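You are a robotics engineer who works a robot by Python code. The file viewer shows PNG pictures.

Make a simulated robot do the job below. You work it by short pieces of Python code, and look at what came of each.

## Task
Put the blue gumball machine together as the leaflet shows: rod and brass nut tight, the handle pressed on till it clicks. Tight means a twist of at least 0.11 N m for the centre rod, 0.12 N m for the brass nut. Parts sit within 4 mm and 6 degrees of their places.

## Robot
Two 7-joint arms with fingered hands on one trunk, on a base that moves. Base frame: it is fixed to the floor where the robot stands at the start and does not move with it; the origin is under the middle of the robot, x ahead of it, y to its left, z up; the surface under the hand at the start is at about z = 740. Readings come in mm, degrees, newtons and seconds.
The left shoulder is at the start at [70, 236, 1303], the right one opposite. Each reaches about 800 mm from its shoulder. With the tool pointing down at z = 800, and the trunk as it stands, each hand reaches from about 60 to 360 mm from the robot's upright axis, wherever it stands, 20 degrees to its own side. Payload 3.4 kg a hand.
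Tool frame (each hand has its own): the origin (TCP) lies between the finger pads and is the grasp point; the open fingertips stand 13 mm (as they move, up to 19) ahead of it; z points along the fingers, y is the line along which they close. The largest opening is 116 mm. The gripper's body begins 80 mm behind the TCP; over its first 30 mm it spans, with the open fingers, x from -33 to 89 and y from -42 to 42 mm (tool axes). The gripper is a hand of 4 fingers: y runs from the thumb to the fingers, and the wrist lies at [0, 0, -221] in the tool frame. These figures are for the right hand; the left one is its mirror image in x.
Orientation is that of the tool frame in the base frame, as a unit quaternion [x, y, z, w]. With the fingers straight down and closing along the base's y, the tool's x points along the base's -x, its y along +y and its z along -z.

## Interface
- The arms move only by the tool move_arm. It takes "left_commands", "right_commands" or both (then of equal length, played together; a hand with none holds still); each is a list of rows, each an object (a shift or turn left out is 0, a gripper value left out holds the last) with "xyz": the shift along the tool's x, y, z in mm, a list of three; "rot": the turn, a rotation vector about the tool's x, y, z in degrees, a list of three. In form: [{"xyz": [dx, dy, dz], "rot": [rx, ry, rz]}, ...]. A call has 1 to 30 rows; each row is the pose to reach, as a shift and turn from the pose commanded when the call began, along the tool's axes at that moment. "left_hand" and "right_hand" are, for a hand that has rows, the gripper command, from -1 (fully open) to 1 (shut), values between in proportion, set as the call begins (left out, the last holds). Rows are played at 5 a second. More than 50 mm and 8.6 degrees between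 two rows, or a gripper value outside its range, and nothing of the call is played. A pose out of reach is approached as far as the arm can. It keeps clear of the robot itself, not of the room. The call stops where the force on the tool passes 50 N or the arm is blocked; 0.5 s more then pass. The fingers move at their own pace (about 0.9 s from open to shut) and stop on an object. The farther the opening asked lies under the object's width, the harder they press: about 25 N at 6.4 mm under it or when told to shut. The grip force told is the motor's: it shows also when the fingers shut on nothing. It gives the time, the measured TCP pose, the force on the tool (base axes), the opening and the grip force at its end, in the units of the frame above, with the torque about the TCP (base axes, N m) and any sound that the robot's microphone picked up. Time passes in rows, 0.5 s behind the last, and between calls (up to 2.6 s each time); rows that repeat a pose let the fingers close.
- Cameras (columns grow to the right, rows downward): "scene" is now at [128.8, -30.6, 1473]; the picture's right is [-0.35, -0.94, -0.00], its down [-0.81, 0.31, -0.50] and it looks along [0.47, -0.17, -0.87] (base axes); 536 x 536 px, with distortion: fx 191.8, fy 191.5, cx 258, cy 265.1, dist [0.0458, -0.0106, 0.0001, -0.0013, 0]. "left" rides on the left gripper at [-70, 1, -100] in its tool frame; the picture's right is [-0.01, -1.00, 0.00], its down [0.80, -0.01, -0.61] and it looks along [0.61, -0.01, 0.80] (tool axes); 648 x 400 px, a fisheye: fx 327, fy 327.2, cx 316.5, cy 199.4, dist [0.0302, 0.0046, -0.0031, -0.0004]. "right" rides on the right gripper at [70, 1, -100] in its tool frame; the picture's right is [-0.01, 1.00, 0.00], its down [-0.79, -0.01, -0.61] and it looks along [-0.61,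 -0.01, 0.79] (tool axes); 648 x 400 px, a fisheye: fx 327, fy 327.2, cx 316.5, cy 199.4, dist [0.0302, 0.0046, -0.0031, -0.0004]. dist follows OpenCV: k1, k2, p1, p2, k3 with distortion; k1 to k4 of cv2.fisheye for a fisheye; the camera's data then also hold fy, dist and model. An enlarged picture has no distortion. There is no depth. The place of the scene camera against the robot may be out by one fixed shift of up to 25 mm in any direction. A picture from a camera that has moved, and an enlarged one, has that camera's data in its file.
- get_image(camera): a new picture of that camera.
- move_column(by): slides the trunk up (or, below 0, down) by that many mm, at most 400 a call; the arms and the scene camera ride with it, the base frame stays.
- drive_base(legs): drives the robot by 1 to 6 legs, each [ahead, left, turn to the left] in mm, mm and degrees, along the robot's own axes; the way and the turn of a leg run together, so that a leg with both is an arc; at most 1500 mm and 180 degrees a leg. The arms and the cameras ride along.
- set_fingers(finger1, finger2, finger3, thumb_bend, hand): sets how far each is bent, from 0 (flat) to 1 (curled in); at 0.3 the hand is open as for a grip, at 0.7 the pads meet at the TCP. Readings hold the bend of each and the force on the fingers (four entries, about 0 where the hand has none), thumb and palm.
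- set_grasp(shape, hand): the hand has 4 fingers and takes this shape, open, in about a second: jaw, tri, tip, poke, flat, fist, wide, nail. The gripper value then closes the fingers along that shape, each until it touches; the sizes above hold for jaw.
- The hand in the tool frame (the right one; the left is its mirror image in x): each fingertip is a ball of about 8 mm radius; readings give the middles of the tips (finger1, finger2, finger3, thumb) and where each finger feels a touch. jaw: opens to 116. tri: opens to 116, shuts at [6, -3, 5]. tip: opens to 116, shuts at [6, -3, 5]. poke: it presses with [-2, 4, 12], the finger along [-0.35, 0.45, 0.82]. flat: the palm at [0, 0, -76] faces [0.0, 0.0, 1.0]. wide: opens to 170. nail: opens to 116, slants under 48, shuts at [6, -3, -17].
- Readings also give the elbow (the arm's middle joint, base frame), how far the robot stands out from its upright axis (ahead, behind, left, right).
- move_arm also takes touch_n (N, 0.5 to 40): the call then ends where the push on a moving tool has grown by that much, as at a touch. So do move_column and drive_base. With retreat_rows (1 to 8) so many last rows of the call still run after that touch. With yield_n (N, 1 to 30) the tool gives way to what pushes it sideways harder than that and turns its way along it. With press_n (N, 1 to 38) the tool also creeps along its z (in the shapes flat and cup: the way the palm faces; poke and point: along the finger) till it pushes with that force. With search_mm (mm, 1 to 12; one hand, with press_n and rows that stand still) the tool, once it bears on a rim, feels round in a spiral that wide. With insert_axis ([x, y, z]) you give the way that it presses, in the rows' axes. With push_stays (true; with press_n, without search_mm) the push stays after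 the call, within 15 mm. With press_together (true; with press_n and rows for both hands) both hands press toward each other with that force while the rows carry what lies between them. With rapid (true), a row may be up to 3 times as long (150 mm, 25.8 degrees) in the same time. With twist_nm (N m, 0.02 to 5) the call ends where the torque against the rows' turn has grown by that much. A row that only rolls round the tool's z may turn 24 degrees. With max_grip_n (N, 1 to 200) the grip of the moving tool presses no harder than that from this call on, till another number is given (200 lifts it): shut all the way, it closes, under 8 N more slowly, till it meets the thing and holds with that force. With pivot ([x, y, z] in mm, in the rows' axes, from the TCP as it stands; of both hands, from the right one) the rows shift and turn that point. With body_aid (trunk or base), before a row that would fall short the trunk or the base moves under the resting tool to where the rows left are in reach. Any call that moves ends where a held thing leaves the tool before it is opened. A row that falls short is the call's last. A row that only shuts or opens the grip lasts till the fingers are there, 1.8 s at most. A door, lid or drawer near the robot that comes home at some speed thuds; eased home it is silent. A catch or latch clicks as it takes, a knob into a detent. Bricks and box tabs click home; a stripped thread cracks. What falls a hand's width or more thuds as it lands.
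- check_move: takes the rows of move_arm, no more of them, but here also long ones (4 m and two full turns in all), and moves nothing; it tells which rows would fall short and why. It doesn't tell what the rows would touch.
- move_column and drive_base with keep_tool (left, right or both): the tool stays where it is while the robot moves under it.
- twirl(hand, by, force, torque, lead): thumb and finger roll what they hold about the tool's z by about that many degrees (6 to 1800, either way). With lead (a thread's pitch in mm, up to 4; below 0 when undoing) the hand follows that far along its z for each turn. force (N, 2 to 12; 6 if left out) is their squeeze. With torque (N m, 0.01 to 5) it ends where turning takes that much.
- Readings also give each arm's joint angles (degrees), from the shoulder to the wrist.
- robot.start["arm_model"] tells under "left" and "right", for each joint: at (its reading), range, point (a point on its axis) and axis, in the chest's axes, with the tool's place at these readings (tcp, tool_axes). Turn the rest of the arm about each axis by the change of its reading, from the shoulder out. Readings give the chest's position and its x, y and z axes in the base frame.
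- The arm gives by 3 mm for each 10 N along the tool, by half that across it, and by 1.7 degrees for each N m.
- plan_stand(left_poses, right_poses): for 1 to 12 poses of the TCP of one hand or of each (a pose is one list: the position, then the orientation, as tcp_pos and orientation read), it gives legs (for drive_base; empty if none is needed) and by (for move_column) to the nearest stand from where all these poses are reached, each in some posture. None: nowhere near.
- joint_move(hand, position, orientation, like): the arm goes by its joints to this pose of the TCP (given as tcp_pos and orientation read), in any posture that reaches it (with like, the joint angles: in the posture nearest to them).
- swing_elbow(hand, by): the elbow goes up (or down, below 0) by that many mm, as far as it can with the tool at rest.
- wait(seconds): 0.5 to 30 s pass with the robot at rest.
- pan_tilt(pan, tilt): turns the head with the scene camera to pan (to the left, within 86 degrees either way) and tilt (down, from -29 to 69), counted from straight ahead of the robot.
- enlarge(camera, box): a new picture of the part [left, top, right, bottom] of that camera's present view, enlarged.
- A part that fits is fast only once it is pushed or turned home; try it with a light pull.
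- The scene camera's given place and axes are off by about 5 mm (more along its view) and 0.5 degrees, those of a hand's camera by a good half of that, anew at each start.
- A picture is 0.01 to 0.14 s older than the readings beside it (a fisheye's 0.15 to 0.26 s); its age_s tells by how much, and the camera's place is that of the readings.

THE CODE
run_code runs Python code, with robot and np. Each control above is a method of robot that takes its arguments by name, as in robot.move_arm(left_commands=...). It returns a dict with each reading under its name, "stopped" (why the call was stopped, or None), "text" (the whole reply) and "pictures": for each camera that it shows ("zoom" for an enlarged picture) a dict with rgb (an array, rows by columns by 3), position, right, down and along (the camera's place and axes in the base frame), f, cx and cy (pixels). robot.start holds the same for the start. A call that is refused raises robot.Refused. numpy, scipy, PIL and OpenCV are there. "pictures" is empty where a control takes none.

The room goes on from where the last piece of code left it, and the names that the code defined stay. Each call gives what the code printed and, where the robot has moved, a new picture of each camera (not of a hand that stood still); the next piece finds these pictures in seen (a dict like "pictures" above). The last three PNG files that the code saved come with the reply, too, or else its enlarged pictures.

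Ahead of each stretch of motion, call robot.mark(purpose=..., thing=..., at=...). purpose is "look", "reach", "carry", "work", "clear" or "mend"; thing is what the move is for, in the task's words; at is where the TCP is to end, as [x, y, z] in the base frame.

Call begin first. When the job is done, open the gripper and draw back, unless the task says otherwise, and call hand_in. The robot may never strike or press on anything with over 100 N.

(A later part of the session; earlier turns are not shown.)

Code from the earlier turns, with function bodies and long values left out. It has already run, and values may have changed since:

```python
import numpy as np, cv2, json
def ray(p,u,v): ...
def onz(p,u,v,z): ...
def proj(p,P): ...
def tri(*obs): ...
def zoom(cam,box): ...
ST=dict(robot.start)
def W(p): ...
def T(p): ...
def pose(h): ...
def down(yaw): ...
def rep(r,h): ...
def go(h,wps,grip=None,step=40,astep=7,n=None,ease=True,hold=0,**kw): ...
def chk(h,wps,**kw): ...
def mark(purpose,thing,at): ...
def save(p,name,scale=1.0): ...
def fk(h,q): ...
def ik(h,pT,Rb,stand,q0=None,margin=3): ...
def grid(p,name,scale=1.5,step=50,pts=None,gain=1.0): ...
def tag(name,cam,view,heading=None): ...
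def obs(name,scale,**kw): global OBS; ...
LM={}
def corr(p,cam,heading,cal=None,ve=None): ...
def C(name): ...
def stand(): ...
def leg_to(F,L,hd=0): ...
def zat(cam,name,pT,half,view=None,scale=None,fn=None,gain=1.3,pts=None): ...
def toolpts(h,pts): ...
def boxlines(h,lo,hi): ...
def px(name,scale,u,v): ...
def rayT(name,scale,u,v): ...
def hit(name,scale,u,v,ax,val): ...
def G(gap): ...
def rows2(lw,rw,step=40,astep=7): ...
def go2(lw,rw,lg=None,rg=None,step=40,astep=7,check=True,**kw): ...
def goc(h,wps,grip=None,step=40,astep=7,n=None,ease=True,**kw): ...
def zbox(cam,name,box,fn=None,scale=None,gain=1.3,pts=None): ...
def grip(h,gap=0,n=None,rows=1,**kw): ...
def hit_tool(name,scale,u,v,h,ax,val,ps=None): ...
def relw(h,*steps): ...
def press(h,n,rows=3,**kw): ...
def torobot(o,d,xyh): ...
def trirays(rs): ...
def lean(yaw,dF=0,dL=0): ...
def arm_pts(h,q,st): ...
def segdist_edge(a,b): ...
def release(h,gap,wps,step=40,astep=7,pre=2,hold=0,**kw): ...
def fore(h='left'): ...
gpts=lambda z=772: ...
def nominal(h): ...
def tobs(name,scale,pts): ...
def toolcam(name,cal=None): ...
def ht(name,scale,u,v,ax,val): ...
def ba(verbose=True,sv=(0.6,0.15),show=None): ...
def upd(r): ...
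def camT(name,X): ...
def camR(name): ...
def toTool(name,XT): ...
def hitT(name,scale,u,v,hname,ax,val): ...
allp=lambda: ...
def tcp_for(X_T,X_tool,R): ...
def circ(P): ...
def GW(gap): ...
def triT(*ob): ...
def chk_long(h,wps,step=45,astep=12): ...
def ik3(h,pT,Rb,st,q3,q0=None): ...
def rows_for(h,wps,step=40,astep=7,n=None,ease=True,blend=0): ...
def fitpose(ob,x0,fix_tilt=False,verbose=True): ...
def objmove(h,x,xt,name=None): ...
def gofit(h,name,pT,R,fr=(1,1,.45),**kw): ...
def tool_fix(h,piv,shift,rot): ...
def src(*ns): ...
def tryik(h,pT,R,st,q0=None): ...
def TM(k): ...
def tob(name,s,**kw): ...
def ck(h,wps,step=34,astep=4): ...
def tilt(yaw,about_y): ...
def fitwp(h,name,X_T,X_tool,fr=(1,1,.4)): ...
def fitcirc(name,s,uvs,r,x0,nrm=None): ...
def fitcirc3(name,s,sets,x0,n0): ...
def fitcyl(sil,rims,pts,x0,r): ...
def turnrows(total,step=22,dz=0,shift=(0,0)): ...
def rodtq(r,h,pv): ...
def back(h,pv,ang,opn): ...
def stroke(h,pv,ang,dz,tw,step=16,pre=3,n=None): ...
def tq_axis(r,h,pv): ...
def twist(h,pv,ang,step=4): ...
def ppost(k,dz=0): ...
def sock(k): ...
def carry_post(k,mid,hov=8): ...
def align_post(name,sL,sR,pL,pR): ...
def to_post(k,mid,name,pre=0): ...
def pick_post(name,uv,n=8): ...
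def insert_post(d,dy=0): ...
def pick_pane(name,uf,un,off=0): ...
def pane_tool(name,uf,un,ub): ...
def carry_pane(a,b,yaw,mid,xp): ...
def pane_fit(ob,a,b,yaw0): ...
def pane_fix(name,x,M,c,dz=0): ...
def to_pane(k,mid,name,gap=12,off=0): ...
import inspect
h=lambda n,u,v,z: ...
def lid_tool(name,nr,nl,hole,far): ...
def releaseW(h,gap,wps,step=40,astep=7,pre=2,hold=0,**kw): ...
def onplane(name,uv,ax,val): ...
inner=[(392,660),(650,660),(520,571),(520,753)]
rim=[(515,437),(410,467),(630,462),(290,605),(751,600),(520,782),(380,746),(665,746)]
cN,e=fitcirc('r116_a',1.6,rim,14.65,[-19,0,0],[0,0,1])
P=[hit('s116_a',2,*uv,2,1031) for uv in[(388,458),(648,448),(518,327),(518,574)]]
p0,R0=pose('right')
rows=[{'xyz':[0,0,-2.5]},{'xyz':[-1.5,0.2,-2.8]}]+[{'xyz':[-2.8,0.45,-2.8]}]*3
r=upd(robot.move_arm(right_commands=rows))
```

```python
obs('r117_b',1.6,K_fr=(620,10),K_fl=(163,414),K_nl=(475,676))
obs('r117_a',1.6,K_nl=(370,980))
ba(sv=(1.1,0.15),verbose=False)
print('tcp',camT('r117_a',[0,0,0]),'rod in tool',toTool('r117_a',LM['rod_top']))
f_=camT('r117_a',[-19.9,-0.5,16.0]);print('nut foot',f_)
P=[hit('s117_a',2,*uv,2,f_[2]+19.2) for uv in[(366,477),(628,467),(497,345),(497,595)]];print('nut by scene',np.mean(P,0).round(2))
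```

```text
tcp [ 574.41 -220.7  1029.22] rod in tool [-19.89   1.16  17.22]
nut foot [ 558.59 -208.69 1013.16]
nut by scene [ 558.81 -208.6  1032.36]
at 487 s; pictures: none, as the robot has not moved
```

```python
p0,R0=pose('right')
mark('carry','brass nut',p0+R0.apply([0,1.4,11]))
rows=[{'xyz':[0,1.4,0]}]*2+[{'xyz':[0,1.4,z]} for z in np.arange(1,15,1.3).tolist()]
r=upd(robot.move_arm(right_commands=rows,touch_n=3));rep(r,'right')
zbox('right','r118_b',[90,0,550,400],fn='/tmp/b.png')
zbox('right','r118_a',[240,140,400,300],fn='/tmp/a.png')
zat('scene','s118_a',[557.6,-210,1010],20,fn='/tmp/c.png')
```

```text
[right] t=490.5 stop=stopped in row 11 (right hand): the force on the tool changed by as much as was asked; the commanded pose now lies on the row's line, as far along as the tool got T=[ 573.65 -221.23 1018.4 ] yaw=144.1 zax=[0.002, -0.0, -1.0] F=[ 1.39 -0.53 -0.8 ] tq=[ 0.02 -0.02 -0.02] gap=22.5 gf=15.4 ff=[0.1, 12.5, 12.8, 0.0, 0.0, 0.0] q=[59.6, 26.7, -89.8, 109.8, 59.7, -86.7, -150.0]
    right joints allow a turn about the tool's z of: [360.0, -30.0] | stops so far: 2 | stopped in row 11 (right hand): the force on the tool changed by as much as was asked; the commanded pose now lies on the row's line, as far along as the tool got
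at 494 s; pictures: scene, right, b.png, a.png, c.png
```

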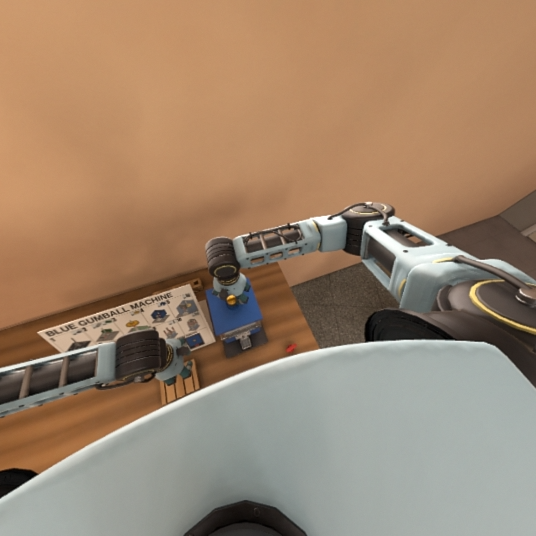

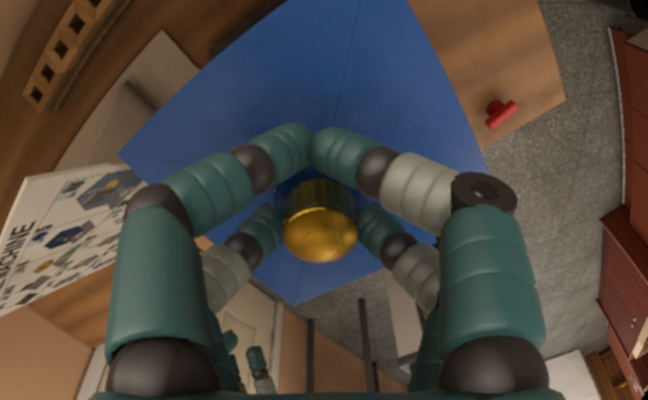

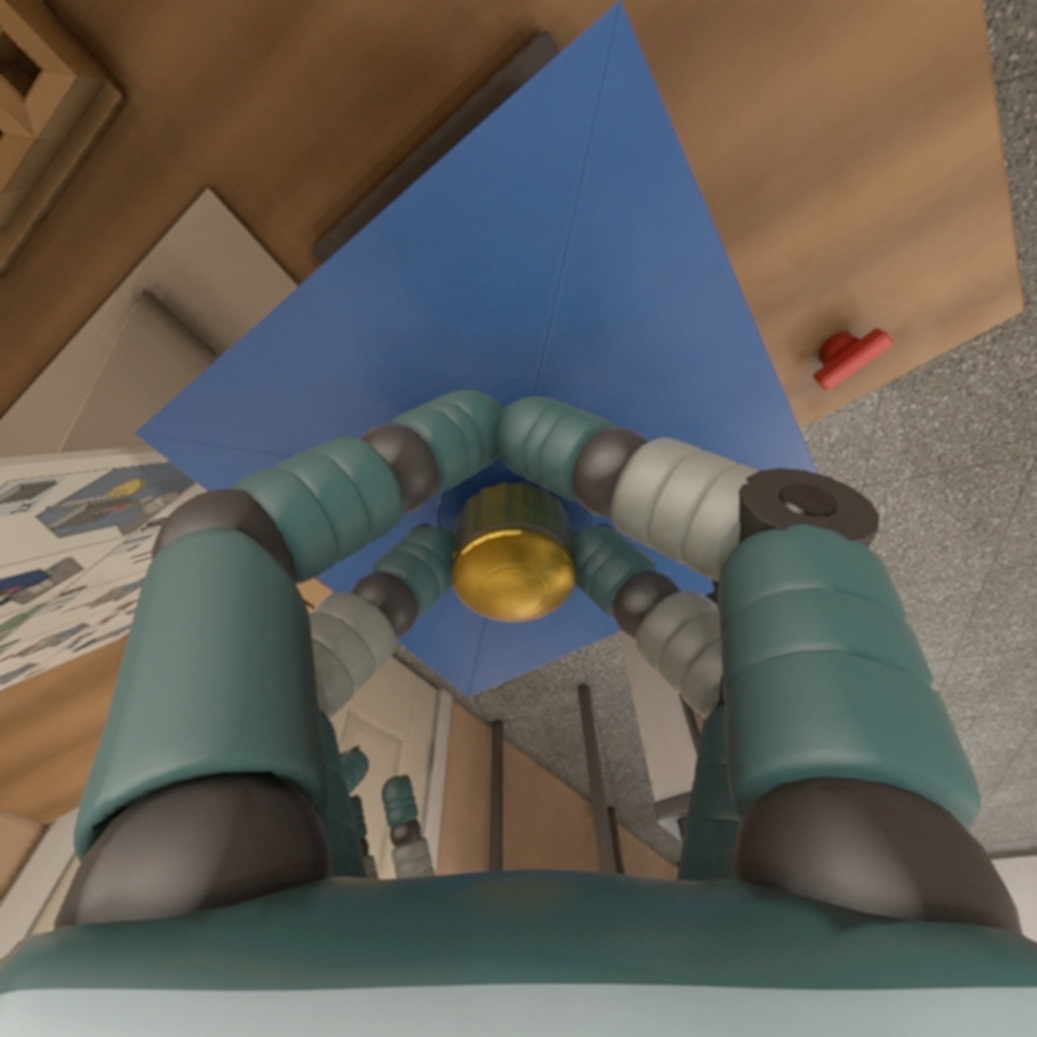

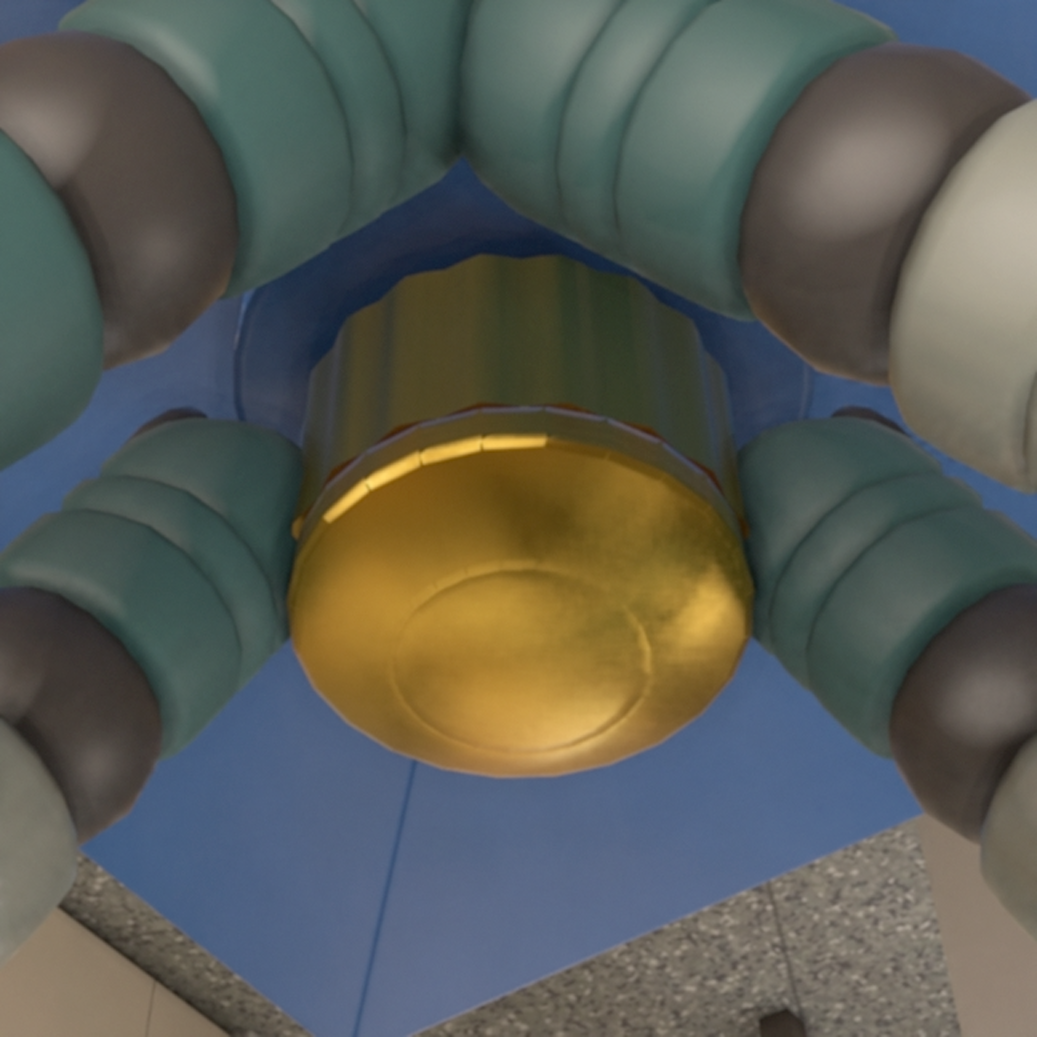

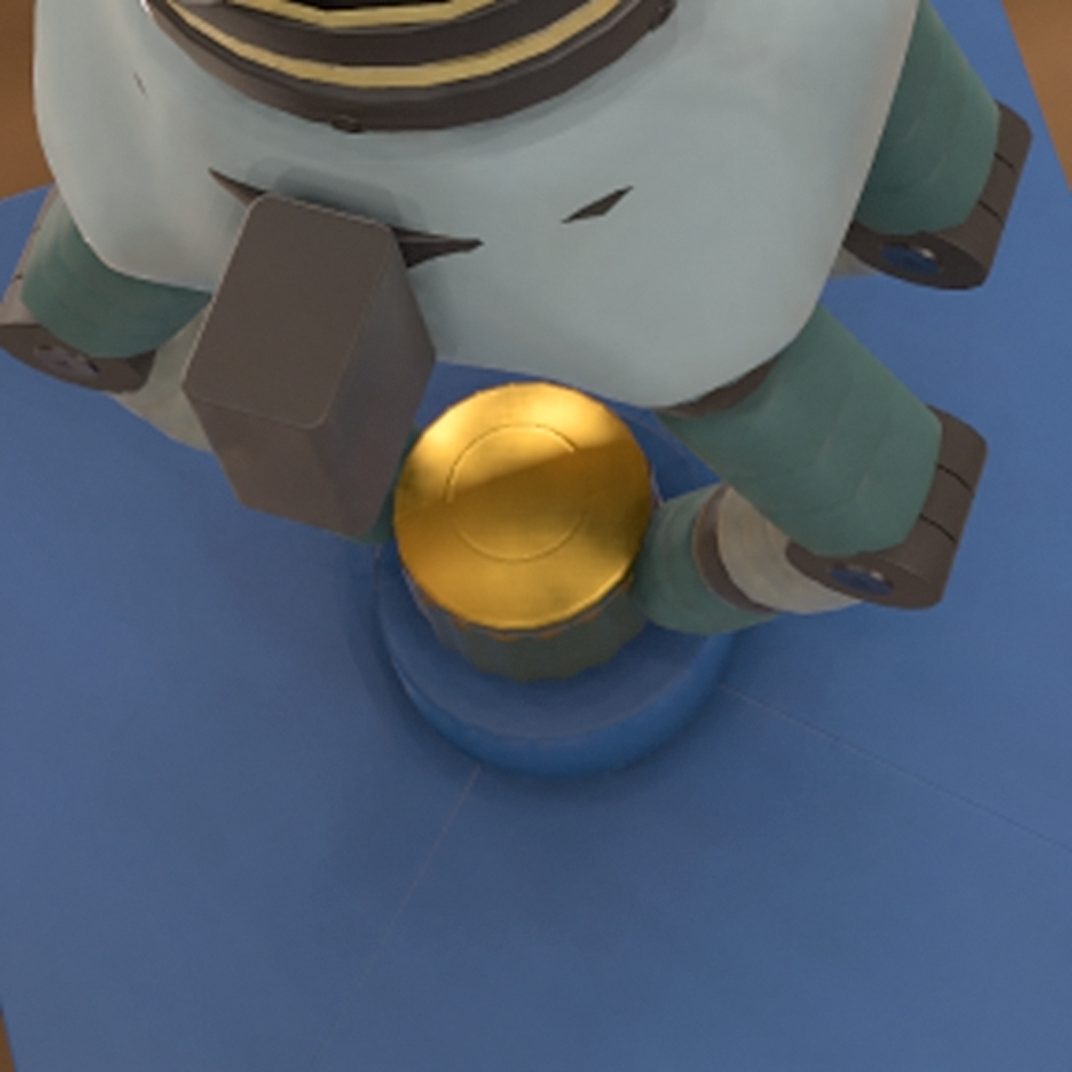

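```python
pvN=[-19.7,-0.3,0]
p0,R0=pose('right')
mark('work','brass nut',p0)
rows=turnrows(312,16,dz=0.9)
for q_ in rows: q_['xyz'][2]+=0.6
r=upd(robot.move_arm(right_commands=rows,pivot=pvN,twist_nm=0.1,rapid=True));rep(r,'right');print(tq_axis(r,'right',pvN),r['right_touch'])
p,R=pose('right');print('pivot',T(p+R.apply(pvN)))
zbox('right','r119_a',[240,140,400,300],fn='/tmp/a.png')
```

```text
[right] t=499.3 stop=None T=[ 576.71 -207.05 1018.  ] yaw=-167.8 zax=[-0.004, 0.007, -1.0] F=[ 1.64  0.21 -2.1 ] tq=[ 0.01 -0.05  0.04] gap=22.1 gf=15.2 ff=[0.1, 13.0, 12.4, 0.0, 0.0, 0.0] q=[7.4, -4.3, -37.4, 106.9, 1.6, -115.2, 116.1]
    right joints allow a turn about the tool's z of: [10.0, -340.0] | stops so far: 2
(0.0376748836460665, array([ 1.64,  0.21, -2.1 ])) [None, [-19.1, 14.1, 3.4], [-18.3, -15.4, 4.3], None]
pivot [ 557.39 -210.94 1018.05]
at 500 s; pictures: scene, right, a.png
```

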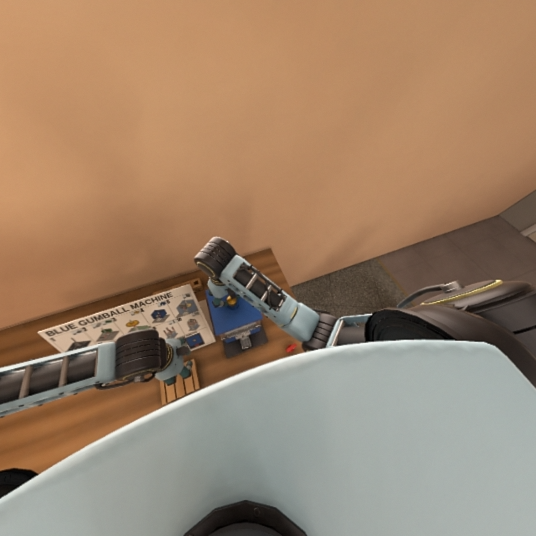

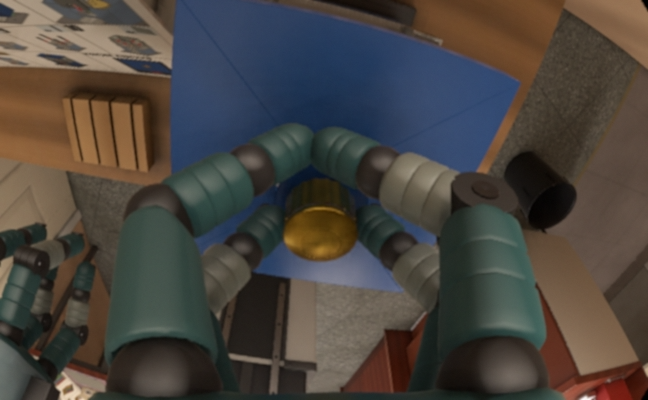

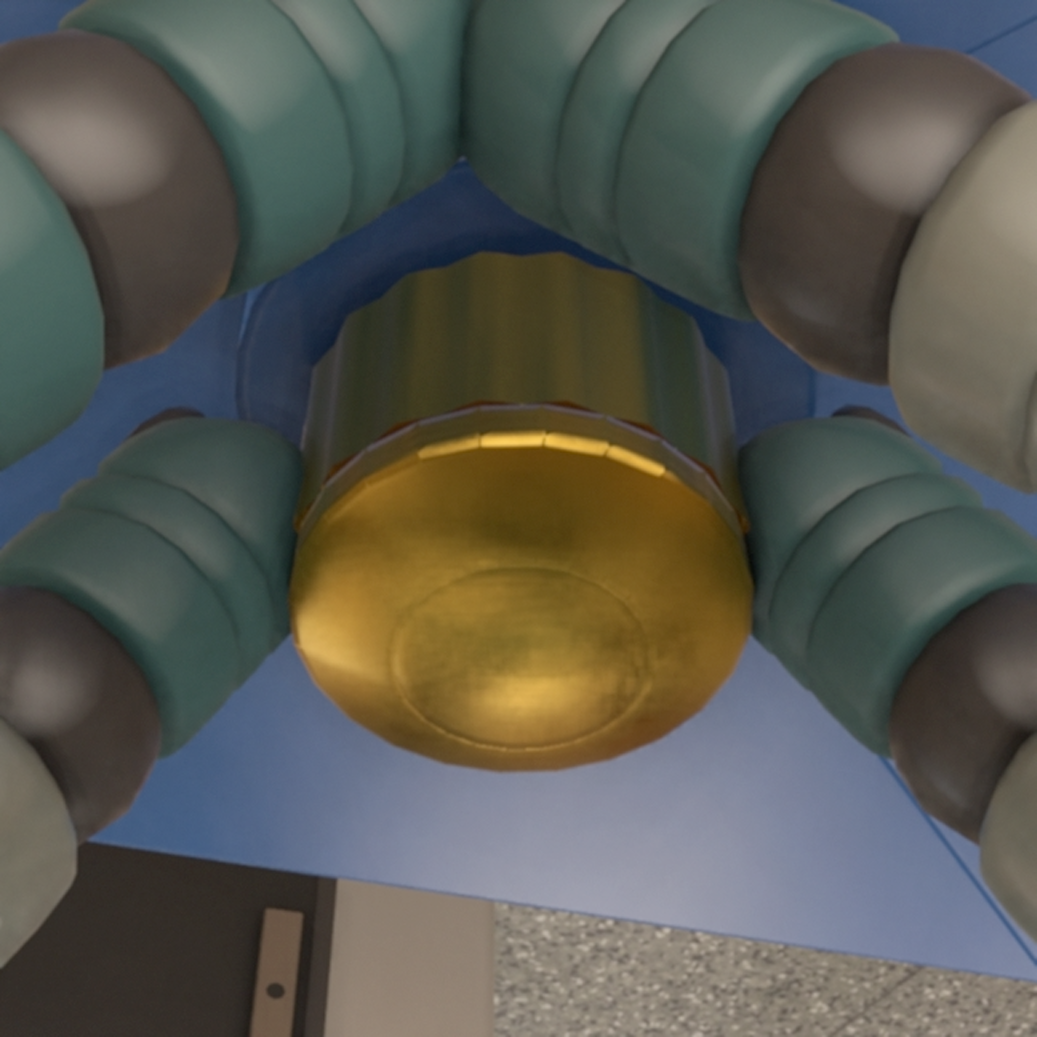

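```python
def nutstroke(ang=312,tw=0.1,n=15,dz=0.87):
    r=upd(robot.move_arm(right_commands=[{'xyz':[0,0,0]}]*3,right_hand=GW(14),max_grip_n=n));rep(r,'right');print(r['right_touch'])
    r=upd(robot.move_arm(right_commands=turnrows(ang,16,dz=dz),pivot=pvN,twist_nm=tw,rapid=True));rep(r,'right');print(tq_axis(r,'right',pvN),r['right_touch'])
    p,R=pose('right');print('pivot',T(p+R.apply(pvN)));return r
r=back('right',pvN,312,GW(42))
p,R=pose('right');print('pivot',T(p+R.apply(pvN)))
zbox('right','r120_a',[240,140,400,300],fn='/tmp/a.png')
```

```text
[right] t=506.4 stop=None T=[ 572.89 -223.14 1018.3 ] yaw=144.3 zax=[0.0, 0.002, -1.0] F=[-0.44  0.58 -0.6 ] tq=[ 0.01 -0.01  0.01] gap=42.0 gf=0.1 ff=[0.0, 0.0, 0.0, 0.0, 0.0, 0.0] q=[61.0, 27.0, -91.2, 109.9, 60.8, -85.3, -149.9]
    right joints allow a turn about the tool's z of: [360.0, -30.0] | stops so far: 2
pivot [ 557.06 -211.41 1018.32]
at 506 s; pictures: scene, right, a.png
```

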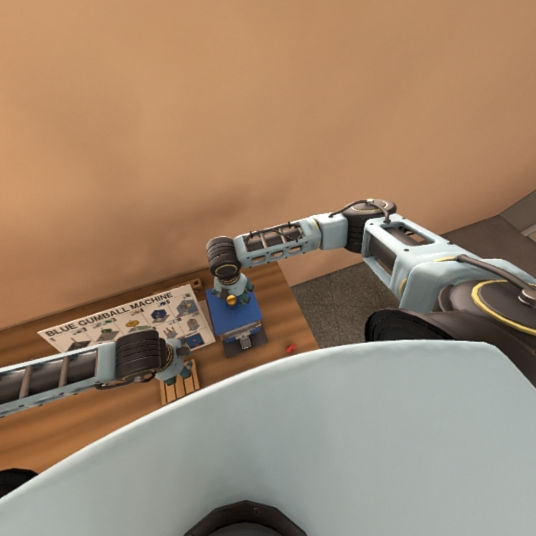

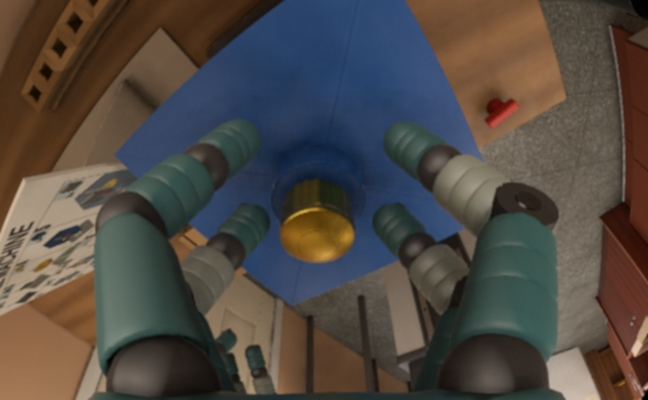

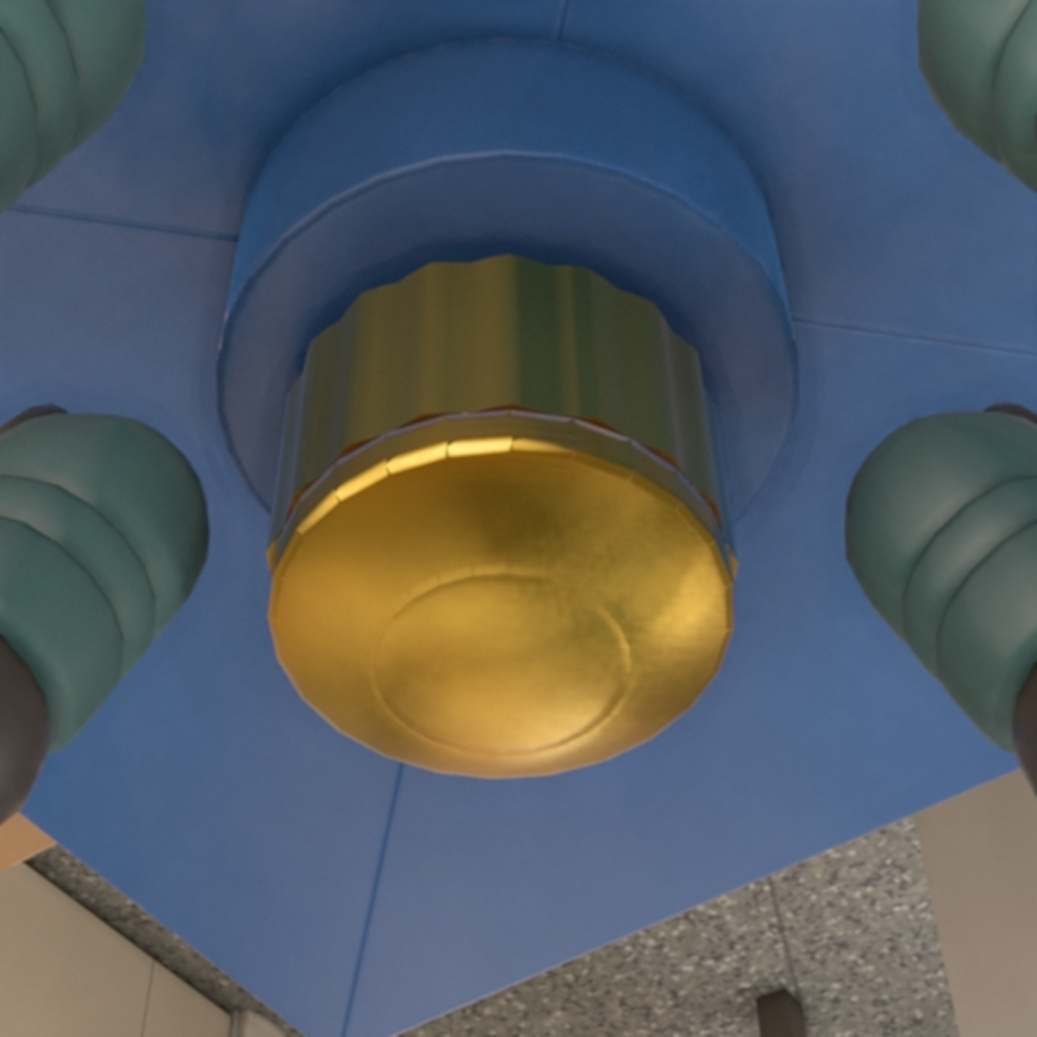

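```python
def nutgap(name,kn,nb,rim):
    c,e=fitcirc(name,1.6,rim,14.65,[-19,0,0],[0,0,1])
    a=onplane(name,kn,0,c[0]+21)[2];b=onplane(name,nb,0,c[0]+15.4)[2]
    print('nut rim centre',c,e,'knob z',a.round(1),'foot z',b.round(1),'gap',(a-b).round(1));return c
c_=nutgap('r120_a',(510,152),(505,254),[(500,445),(400,465),(620,472),(268,608),(733,610),(500,778),(360,742),(645,745)])
r=upd(robot.move_arm(right_commands=[{'xyz':[0,-1.0,0]}]*3,right_hand=GW(14),max_grip_n=15));rep(r,'right');print(r['right_touch'])
r=upd(robot.move_arm(right_commands=turnrows(312,16,dz=0.87),pivot=pvN,twist_nm=0.1,rapid=True));rep(r,'right');print(tq_axis(r,'right',pvN),r['right_touch'])
if not r['stopped']:
    r=back('right',pvN,312,GW(42))
p,R=pose('right');print('pivot',T(p+R.apply(pvN)))
zbox('right','r121_a',[240,140,400,300],fn='/tmp/a.png')
```

```text
nut rim centre [-19.97  -1.84  -3.14] 0.24 knob z 20.1 foot z 16.2 gap 3.8
[right] t=507.7 stop=None T=[ 572.64 -221.95 1016.8 ] yaw=144.2 zax=[0.002, -0.0, -1.0] F=[ 0.69  0.16 -0.8 ] tq=[-0.01 -0.01  0.  ] gap=16.9 gf=13.3 ff=[0.0, 14.1, 14.6, 0.1, 0.0, 0.0] q=[61.0, 26.7, -91.3, 109.7, 60.5, -85.4, -149.6]
    right joints allow a turn about the tool's z of: [360.0, -30.0] | stops so far: 2
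[None, [-18.9, 14.1, 4.2], [-17.6, -16.5, 4.9], None]
[right] t=512.4 stop=None T=[ 578.14 -206.6  1016.9 ] yaw=-168.5 zax=[-0.002, -0.001, -1.0] F=[2.04 3.58 0.5 ] tq=[ 0.08  0.01 -0.04] gap=14.7 gf=0.1 ff=[0.0, 14.7, 17.2, 0.0, 0.0, 0.0] q=[7.8, -3.8, -37.6, 106.5, 2.1, -114.8, 117.0]
    right joints allow a turn about the tool's z of: [20.0, -340.0] | stops so far: 2
(0.021975184509858463, array([2.04, 3.58, 0.5 ])) [None, [-19.4, 14.2, 5.2], [-19.0, -15.0, 5.6], None]
[right] t=516.5 stop=None T=[ 572.8  -223.18 1019.2 ] yaw=144.3 zax=[-0.005, 0.005, -1.0] F=[0.41 0.05 0.1 ] tq=[ 0.   -0.01  0.01] gap=42.8 gf=0.1 ff=[0.1, 0.1, 0.0, 0.0, 0.0, 0.0] q=[61.3, 26.9, -91.5, 109.6, 61.1, -85.0, -149.9]
    right joints allow a turn about the tool's z of: [360.0, -30.0] | stops so far: 2
pivot [ 556.97 -211.44 1019.34]
at 516 s; pictures: scene, a.png
```

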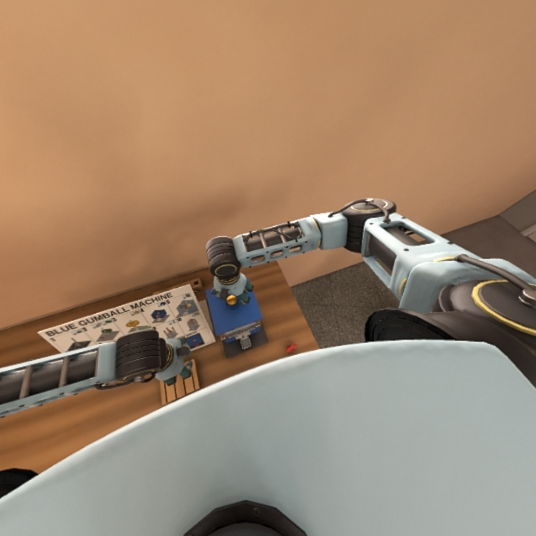

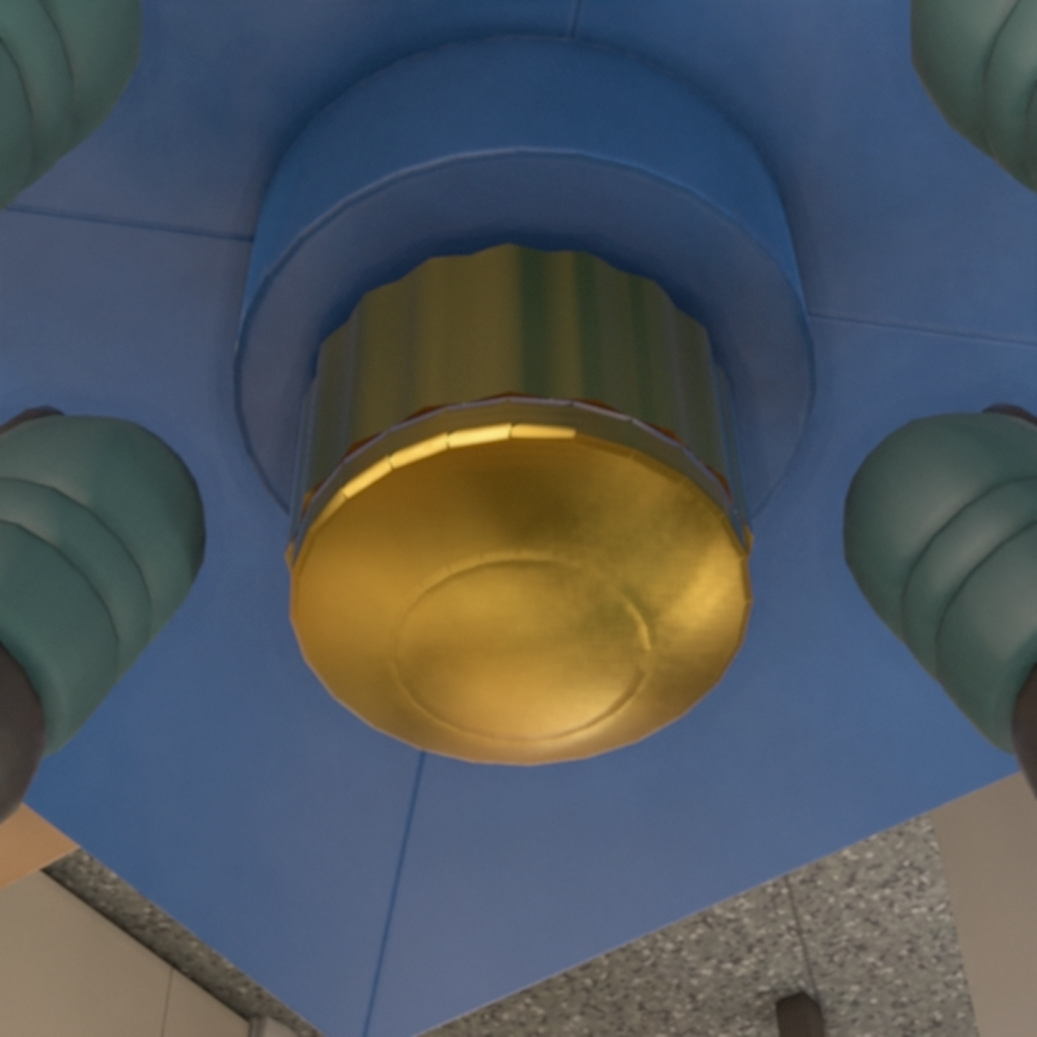

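```python
c_=nutgap('r121_a',(525,148),(512,243),[(515,432),(415,452),(635,459),(290,598),(751,600),(520,766),(380,731),(665,733)])
for i in range(2):
    r=upd(robot.move_arm(right_commands=[{'xyz':[0,0,0.5]}]*3,right_hand=GW(6),max_grip_n=15));rep(r,'right');print(r['right_touch'])
    r=upd(robot.move_arm(right_commands=turnrows(312,16,dz=0.87),pivot=pvN,twist_nm=0.1,rapid=True));rep(r,'right');print(tq_axis(r,'right',pvN),r['right_touch'])
    if r['stopped']: break
    r=back('right',pvN,312,GW(42))
p,R=pose('right');print('pivot',T(p+R.apply(pvN)))
zbox('right','r122_a',[240,140,400,300],fn='/tmp/a.png')
```

```text
nut rim centre [-19.59  -0.61  -2.42] 0.3 knob z 19.9 foot z 17.0 gap 2.9
[right] t=522.0 stop=None T=[ 573.74 -223.13 1017.8 ] yaw=144.2 zax=[-0.003, 0.008, -1.0] F=[-0.6  -0.66 -0.9 ] tq=[ 0.02 -0.02 -0.03] gap=20.2 gf=15.0 ff=[0.1, 13.8, 13.8, 0.0, 0.0, 0.0] q=[61.2, 26.8, -91.5, 109.5, 61.0, -84.9, -149.8]
    right joints allow a turn about the tool's z of: [360.0, -30.0] | stops so far: 2
[None, [-19.3, 14.7, 4.1], [-19.4, -15.3, 5.6], None]
[right] t=527.0 stop=None T=[ 577.4  -206.35 1016.7 ] yaw=-168.2 zax=[-0.009, 0.01, -1.0] F=[ 0.57 -0.64  2.7 ] tq=[-0.02  0.06  0.06] gap=20.9 gf=14.9 ff=[0.1, 14.8, 14.2, 0.0, 0.0, 0.0] q=[8.0, -3.7, -37.8, 106.1, 2.8, -114.7, 117.3]
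    right joints allow a turn about the tool's z of: [20.0, -340.0] | stops so far: 2
(0.045564086530857396, array([ 0.57, -0.64,  2.7 ])) [None, [-18.0, 14.6, 4.1], [-19.3, -14.8, 4.3], None]
[right] t=531.6 stop=None T=[ 574.96 -221.58 1014.6 ] yaw=144.3 zax=[-0.001, 0.004, -1.0] F=[ 0.09  0.04 -0.7 ] tq=[-0.02 -0.01  0.  ] gap=41.6 gf=0.0 ff=[0.1, 0.0, 0.0, 0.0, 0.0, 0.1] q=[61.5, 26.6, -91.9, 109.2, 60.9, -84.5, -149.8]
    right joints allow a turn about the tool's z of: [360.0, -30.0] | stops so far: 2
[right] t=537.1 stop=None T=[ 573.2  -221.73 1015.6 ] yaw=144.1 zax=[0.001, 0.008, -1.0] F=[-0.07  0.72  0.2 ] tq=[0.02 0.02 0.01] gap=13.9 gf=14.7 ff=[0.0, 14.9, 15.1, 0.1, 0.1, 0.0] q=[61.3, 26.7, -92.0, 109.2, 60.8, -84.4, -149.7]
    right joints allow a turn about the tool's z of: [360.0, -30.0] | stops so far: 2
[None, [-18.6, 15.2, 5.4], [-19.0, -14.2, 5.4], None]
[right] t=542.2 stop=None T=[ 576.63 -206.87 1013.9 ] yaw=-167.9 zax=[-0.002, 0.006, -1.0] F=[-1.43 -0.45 -2.2 ] tq=[ 0.   -0.03  0.04] gap=13.8 gf=15.0 ff=[0.1, 16.2, 15.7, 0.1, 0.0, 0.0] q=[8.8, -2.4, -38.9, 106.2, 4.3, -114.3, 118.5]
    right joints allow a turn about the tool's z of: [20.0, -340.0] | stops so far: 2
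(0.03678393017718594, array([-1.43, -0.45, -2.2 ])) [None, [-19.0, 15.7, 5.5], [-19.3, -15.0, 4.6], None]
[right] t=546.8 stop=None T=[ 572.39 -220.76 1013.8 ] yaw=144.1 zax=[0.0, 0.0, -1.0] F=[-0.47 -0.18  0.3 ] tq=[-0.02  0.02  0.01] gap=40.6 gf=0.1 ff=[0.0, 0.1, 0.0, 0.1, 0.1, 0.0] q=[61.9, 26.3, -92.8, 109.1, 60.9, -84.3, -149.2]
    right joints allow a turn about the tool's z of: [360.0, -30.0] | stops so far: 2
pivot [ 556.61 -208.96 1013.8 ]
at 547 s; pictures: scene, right, a.png
```

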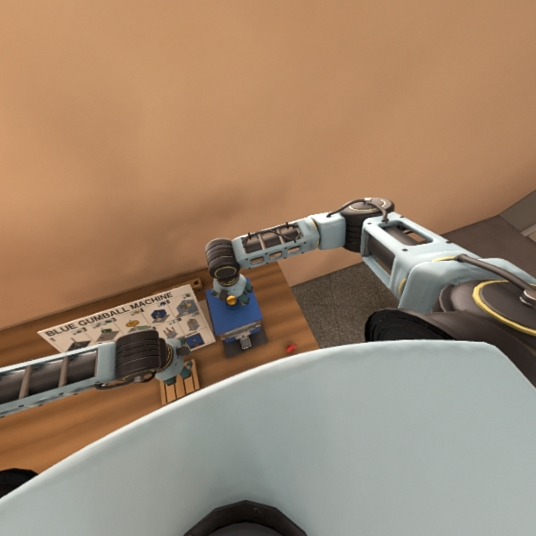

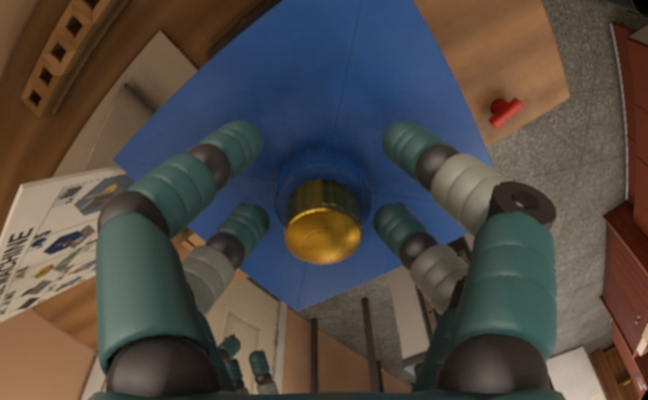

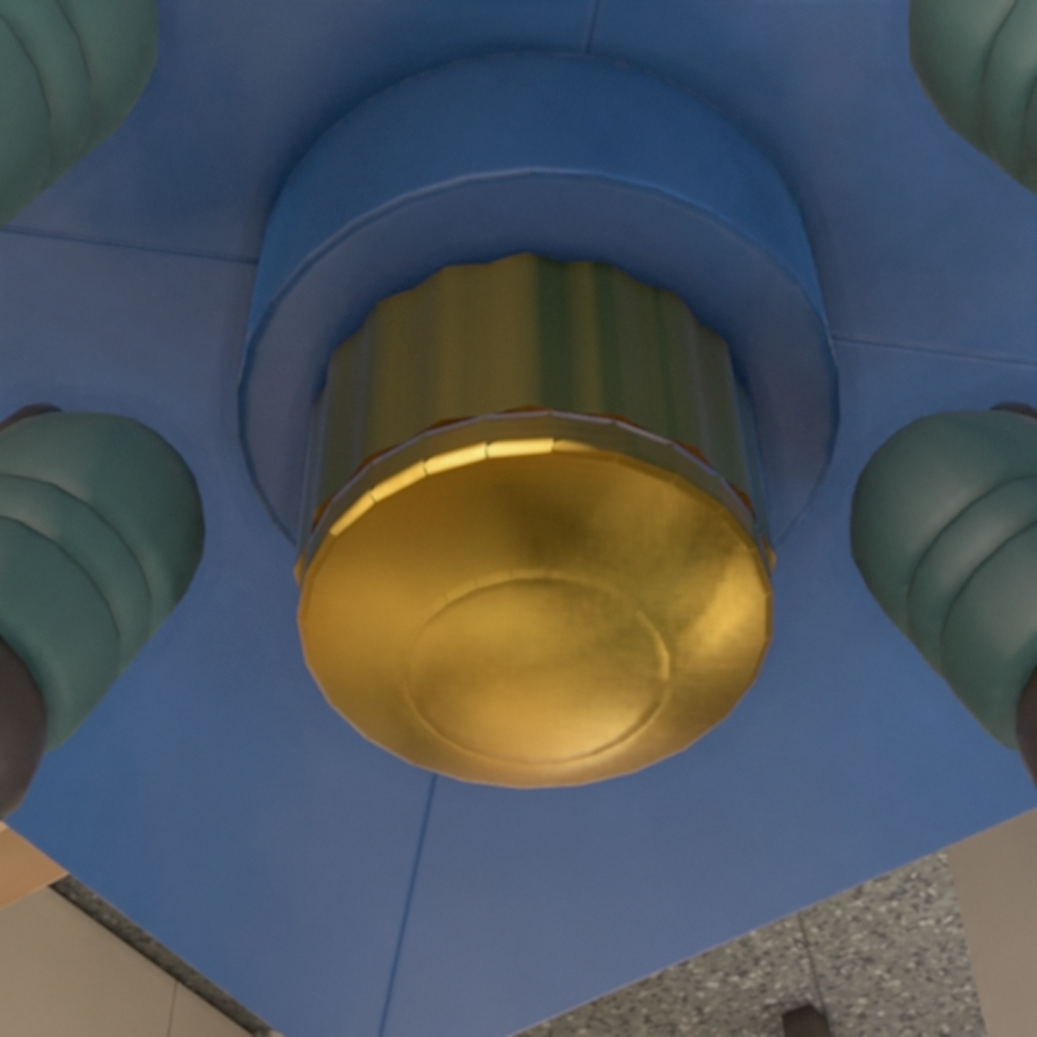

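```python
c_=nutgap('r122_a',(540,170),(527,253),[(530,448),(430,468),(650,474),(298,616),(773,618),(535,789),(393,753),(683,755)])
r=upd(robot.move_arm(right_commands=[{'xyz':[-0.3,0.7,-0.5]}]*3,right_hand=GW(6),max_grip_n=15));rep(r,'right');print(r['right_touch'])
r=upd(robot.move_arm(right_commands=turnrows(300,10,dz=0.8),pivot=pvN,twist_nm=0.09,rapid=True));rep(r,'right');print(tq_axis(r,'right',pvN),r['right_touch'])
p,R=pose('right');print('pivot',T(p+R.apply(pvN)))
zbox('right','r123_a',[240,140,400,300],fn='/tmp/a.png')
```

```text
nut rim centre [-18.15   0.3   -5.69] 0.32 knob z 14.8 foot z 13.6 gap 1.2
[right] t=552.9 stop=None T=[ 571.45 -221.66 1014.5 ] yaw=144.1 zax=[0.002, 0.002, -1.0] F=[ 0.65  1.65 -0.5 ] tq=[-0.   -0.04  0.01] gap=13.2 gf=15.2 ff=[0.0, 14.3, 16.2, 0.1, 0.0, 0.0] q=[61.9, 26.6, -92.7, 109.5, 60.8, -84.3, -149.0]
    right joints allow a turn about the tool's z of: [360.0, -30.0] | stops so far: 2
[None, [-18.6, 14.4, 4.8], [-17.9, -16.5, 5.2], None]
[right] t=559.6 stop=stopped in row 29 (right hand): the torque grew by the amount asked; the commanded pose is now the measured one T=[ 571.75 -197.93 1013.9 ] yaw=-137.4 zax=[-0.003, 0.005, -1.0] F=[0.01 1.08 0.6 ] tq=[-0.02 -0.02 -0.03] gap=13.1 gf=15.1 ff=[0.1, 15.8, 16.3, 0.0, 0.1, 0.0] q=[14.1, 3.1, -45.8, 105.8, 13.5, -112.9, 97.4]
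    right joints allow a turn about the tool's z of: [50.0, -310.0] | stops so far: 2 | stopped in row 29 (right hand): the torque grew by the amount asked; the commanded pose is now the measured one
(-0.01429145267025346, array([0.01, 1.08, 0.6 ])) [None, [-19.0, 15.1, 4.3], [-18.0, -14.9, 5.2], None]
pivot [ 557.05 -211.05 1013.88]
at 560 s; pictures: scene, right, a.png
```

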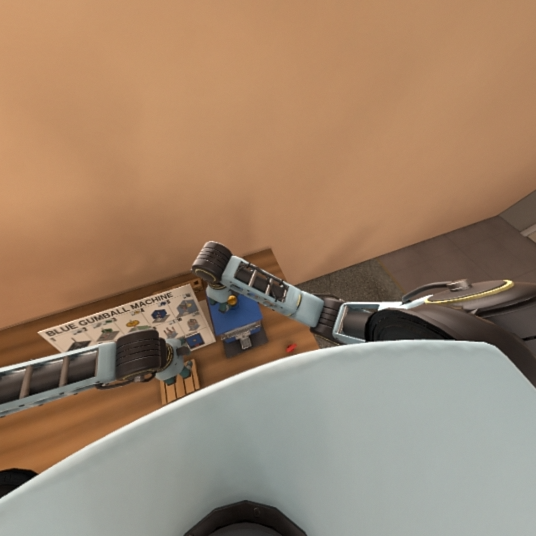

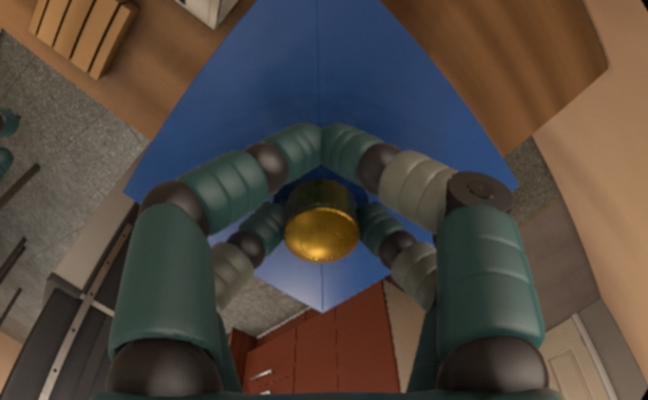

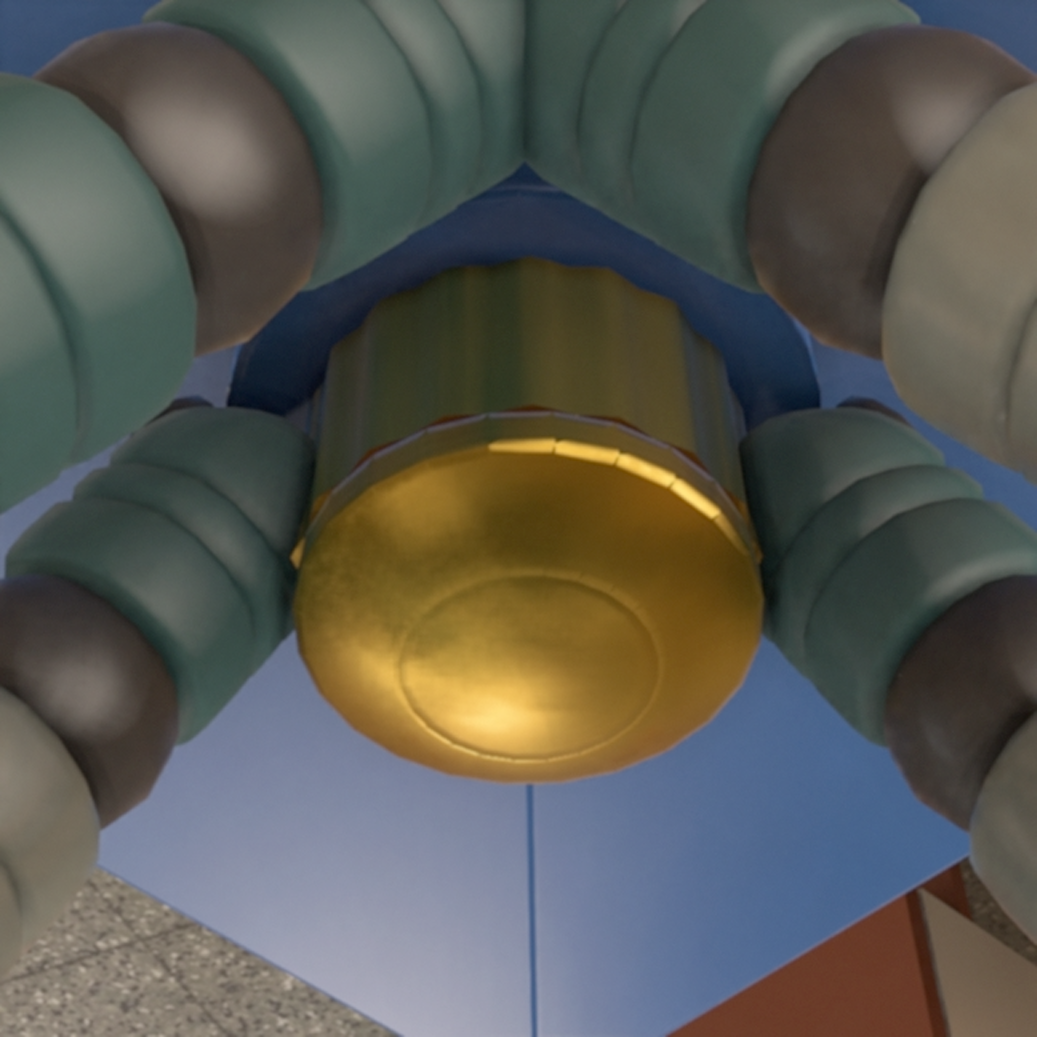

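```python
pvN=[-18.9,-0.3,0]
tot=0
for i in range(4):
    t_,F_=twist('right',pvN,8);tot+=8
    if t_>0.165 or np.linalg.norm(F_[:2])>8: break
print(tot,ST['right_joint angles'],ST['right_touch'])
zbox('right','r124_a',[240,140,400,300],fn='/tmp/a.png')
```

```text
t 563.3 torque 0.129 F [ 2.87 -0.04  1.57] ff [0.0, 18.1, 15.8, 0.0, 0.0, 0.0] None []
t 564.4 torque 0.181 F [ 1.82 -0.23  0.72] ff [0.1, 17.6, 16.5, 0.1, 0.0, 0.0] None []
16 [11.3, 0.5, -42.4, 106.0, 9.0, -113.5, 108.0] [None, [-19.1, 14.9, 5.3], [-18.1, -14.9, 4.6], None]
at 565 s; pictures: scene, right, a.png
```

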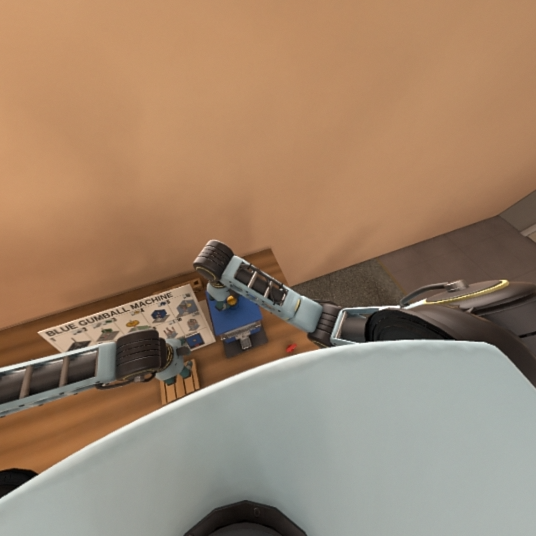

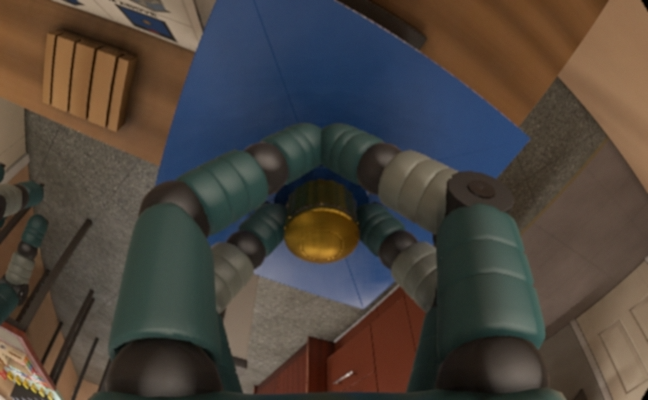

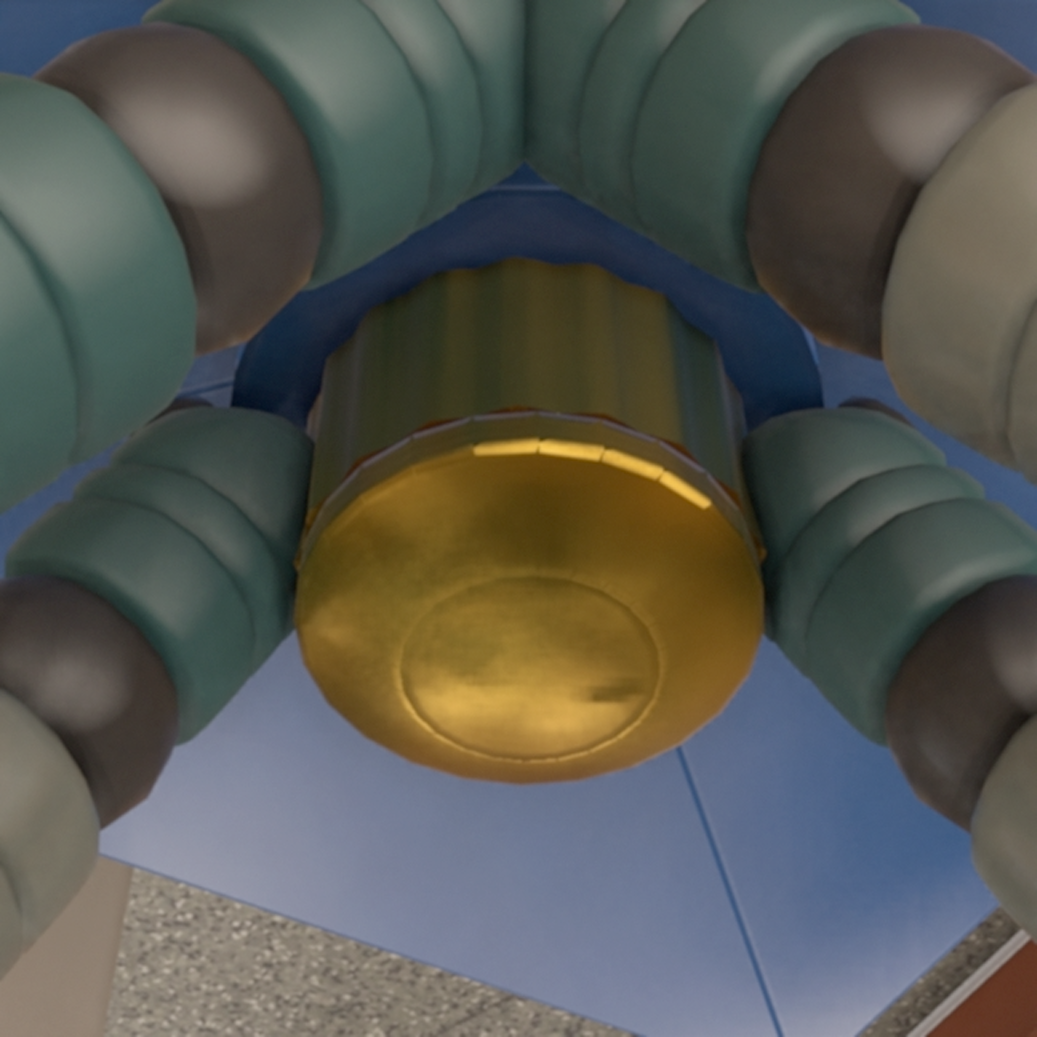

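```python
g=robot.get_image(camera='right');print([k for k in g.keys()][:12])
ts=[]
for i in range(4):
    r=upd(robot.wait(seconds=0.5));ts.append(round(tq_axis(r,'right',pvN)[0],3))
print(ts,np.mean(ts),r['right_mean force'])
```

```text
['stopped', 'text', 'taken', 'pictures']
[0.131, 0.172, 0.149, 0.142] 0.1485 [1.29, -0.82, 1.06]
at 571 s; pictures: scene
```

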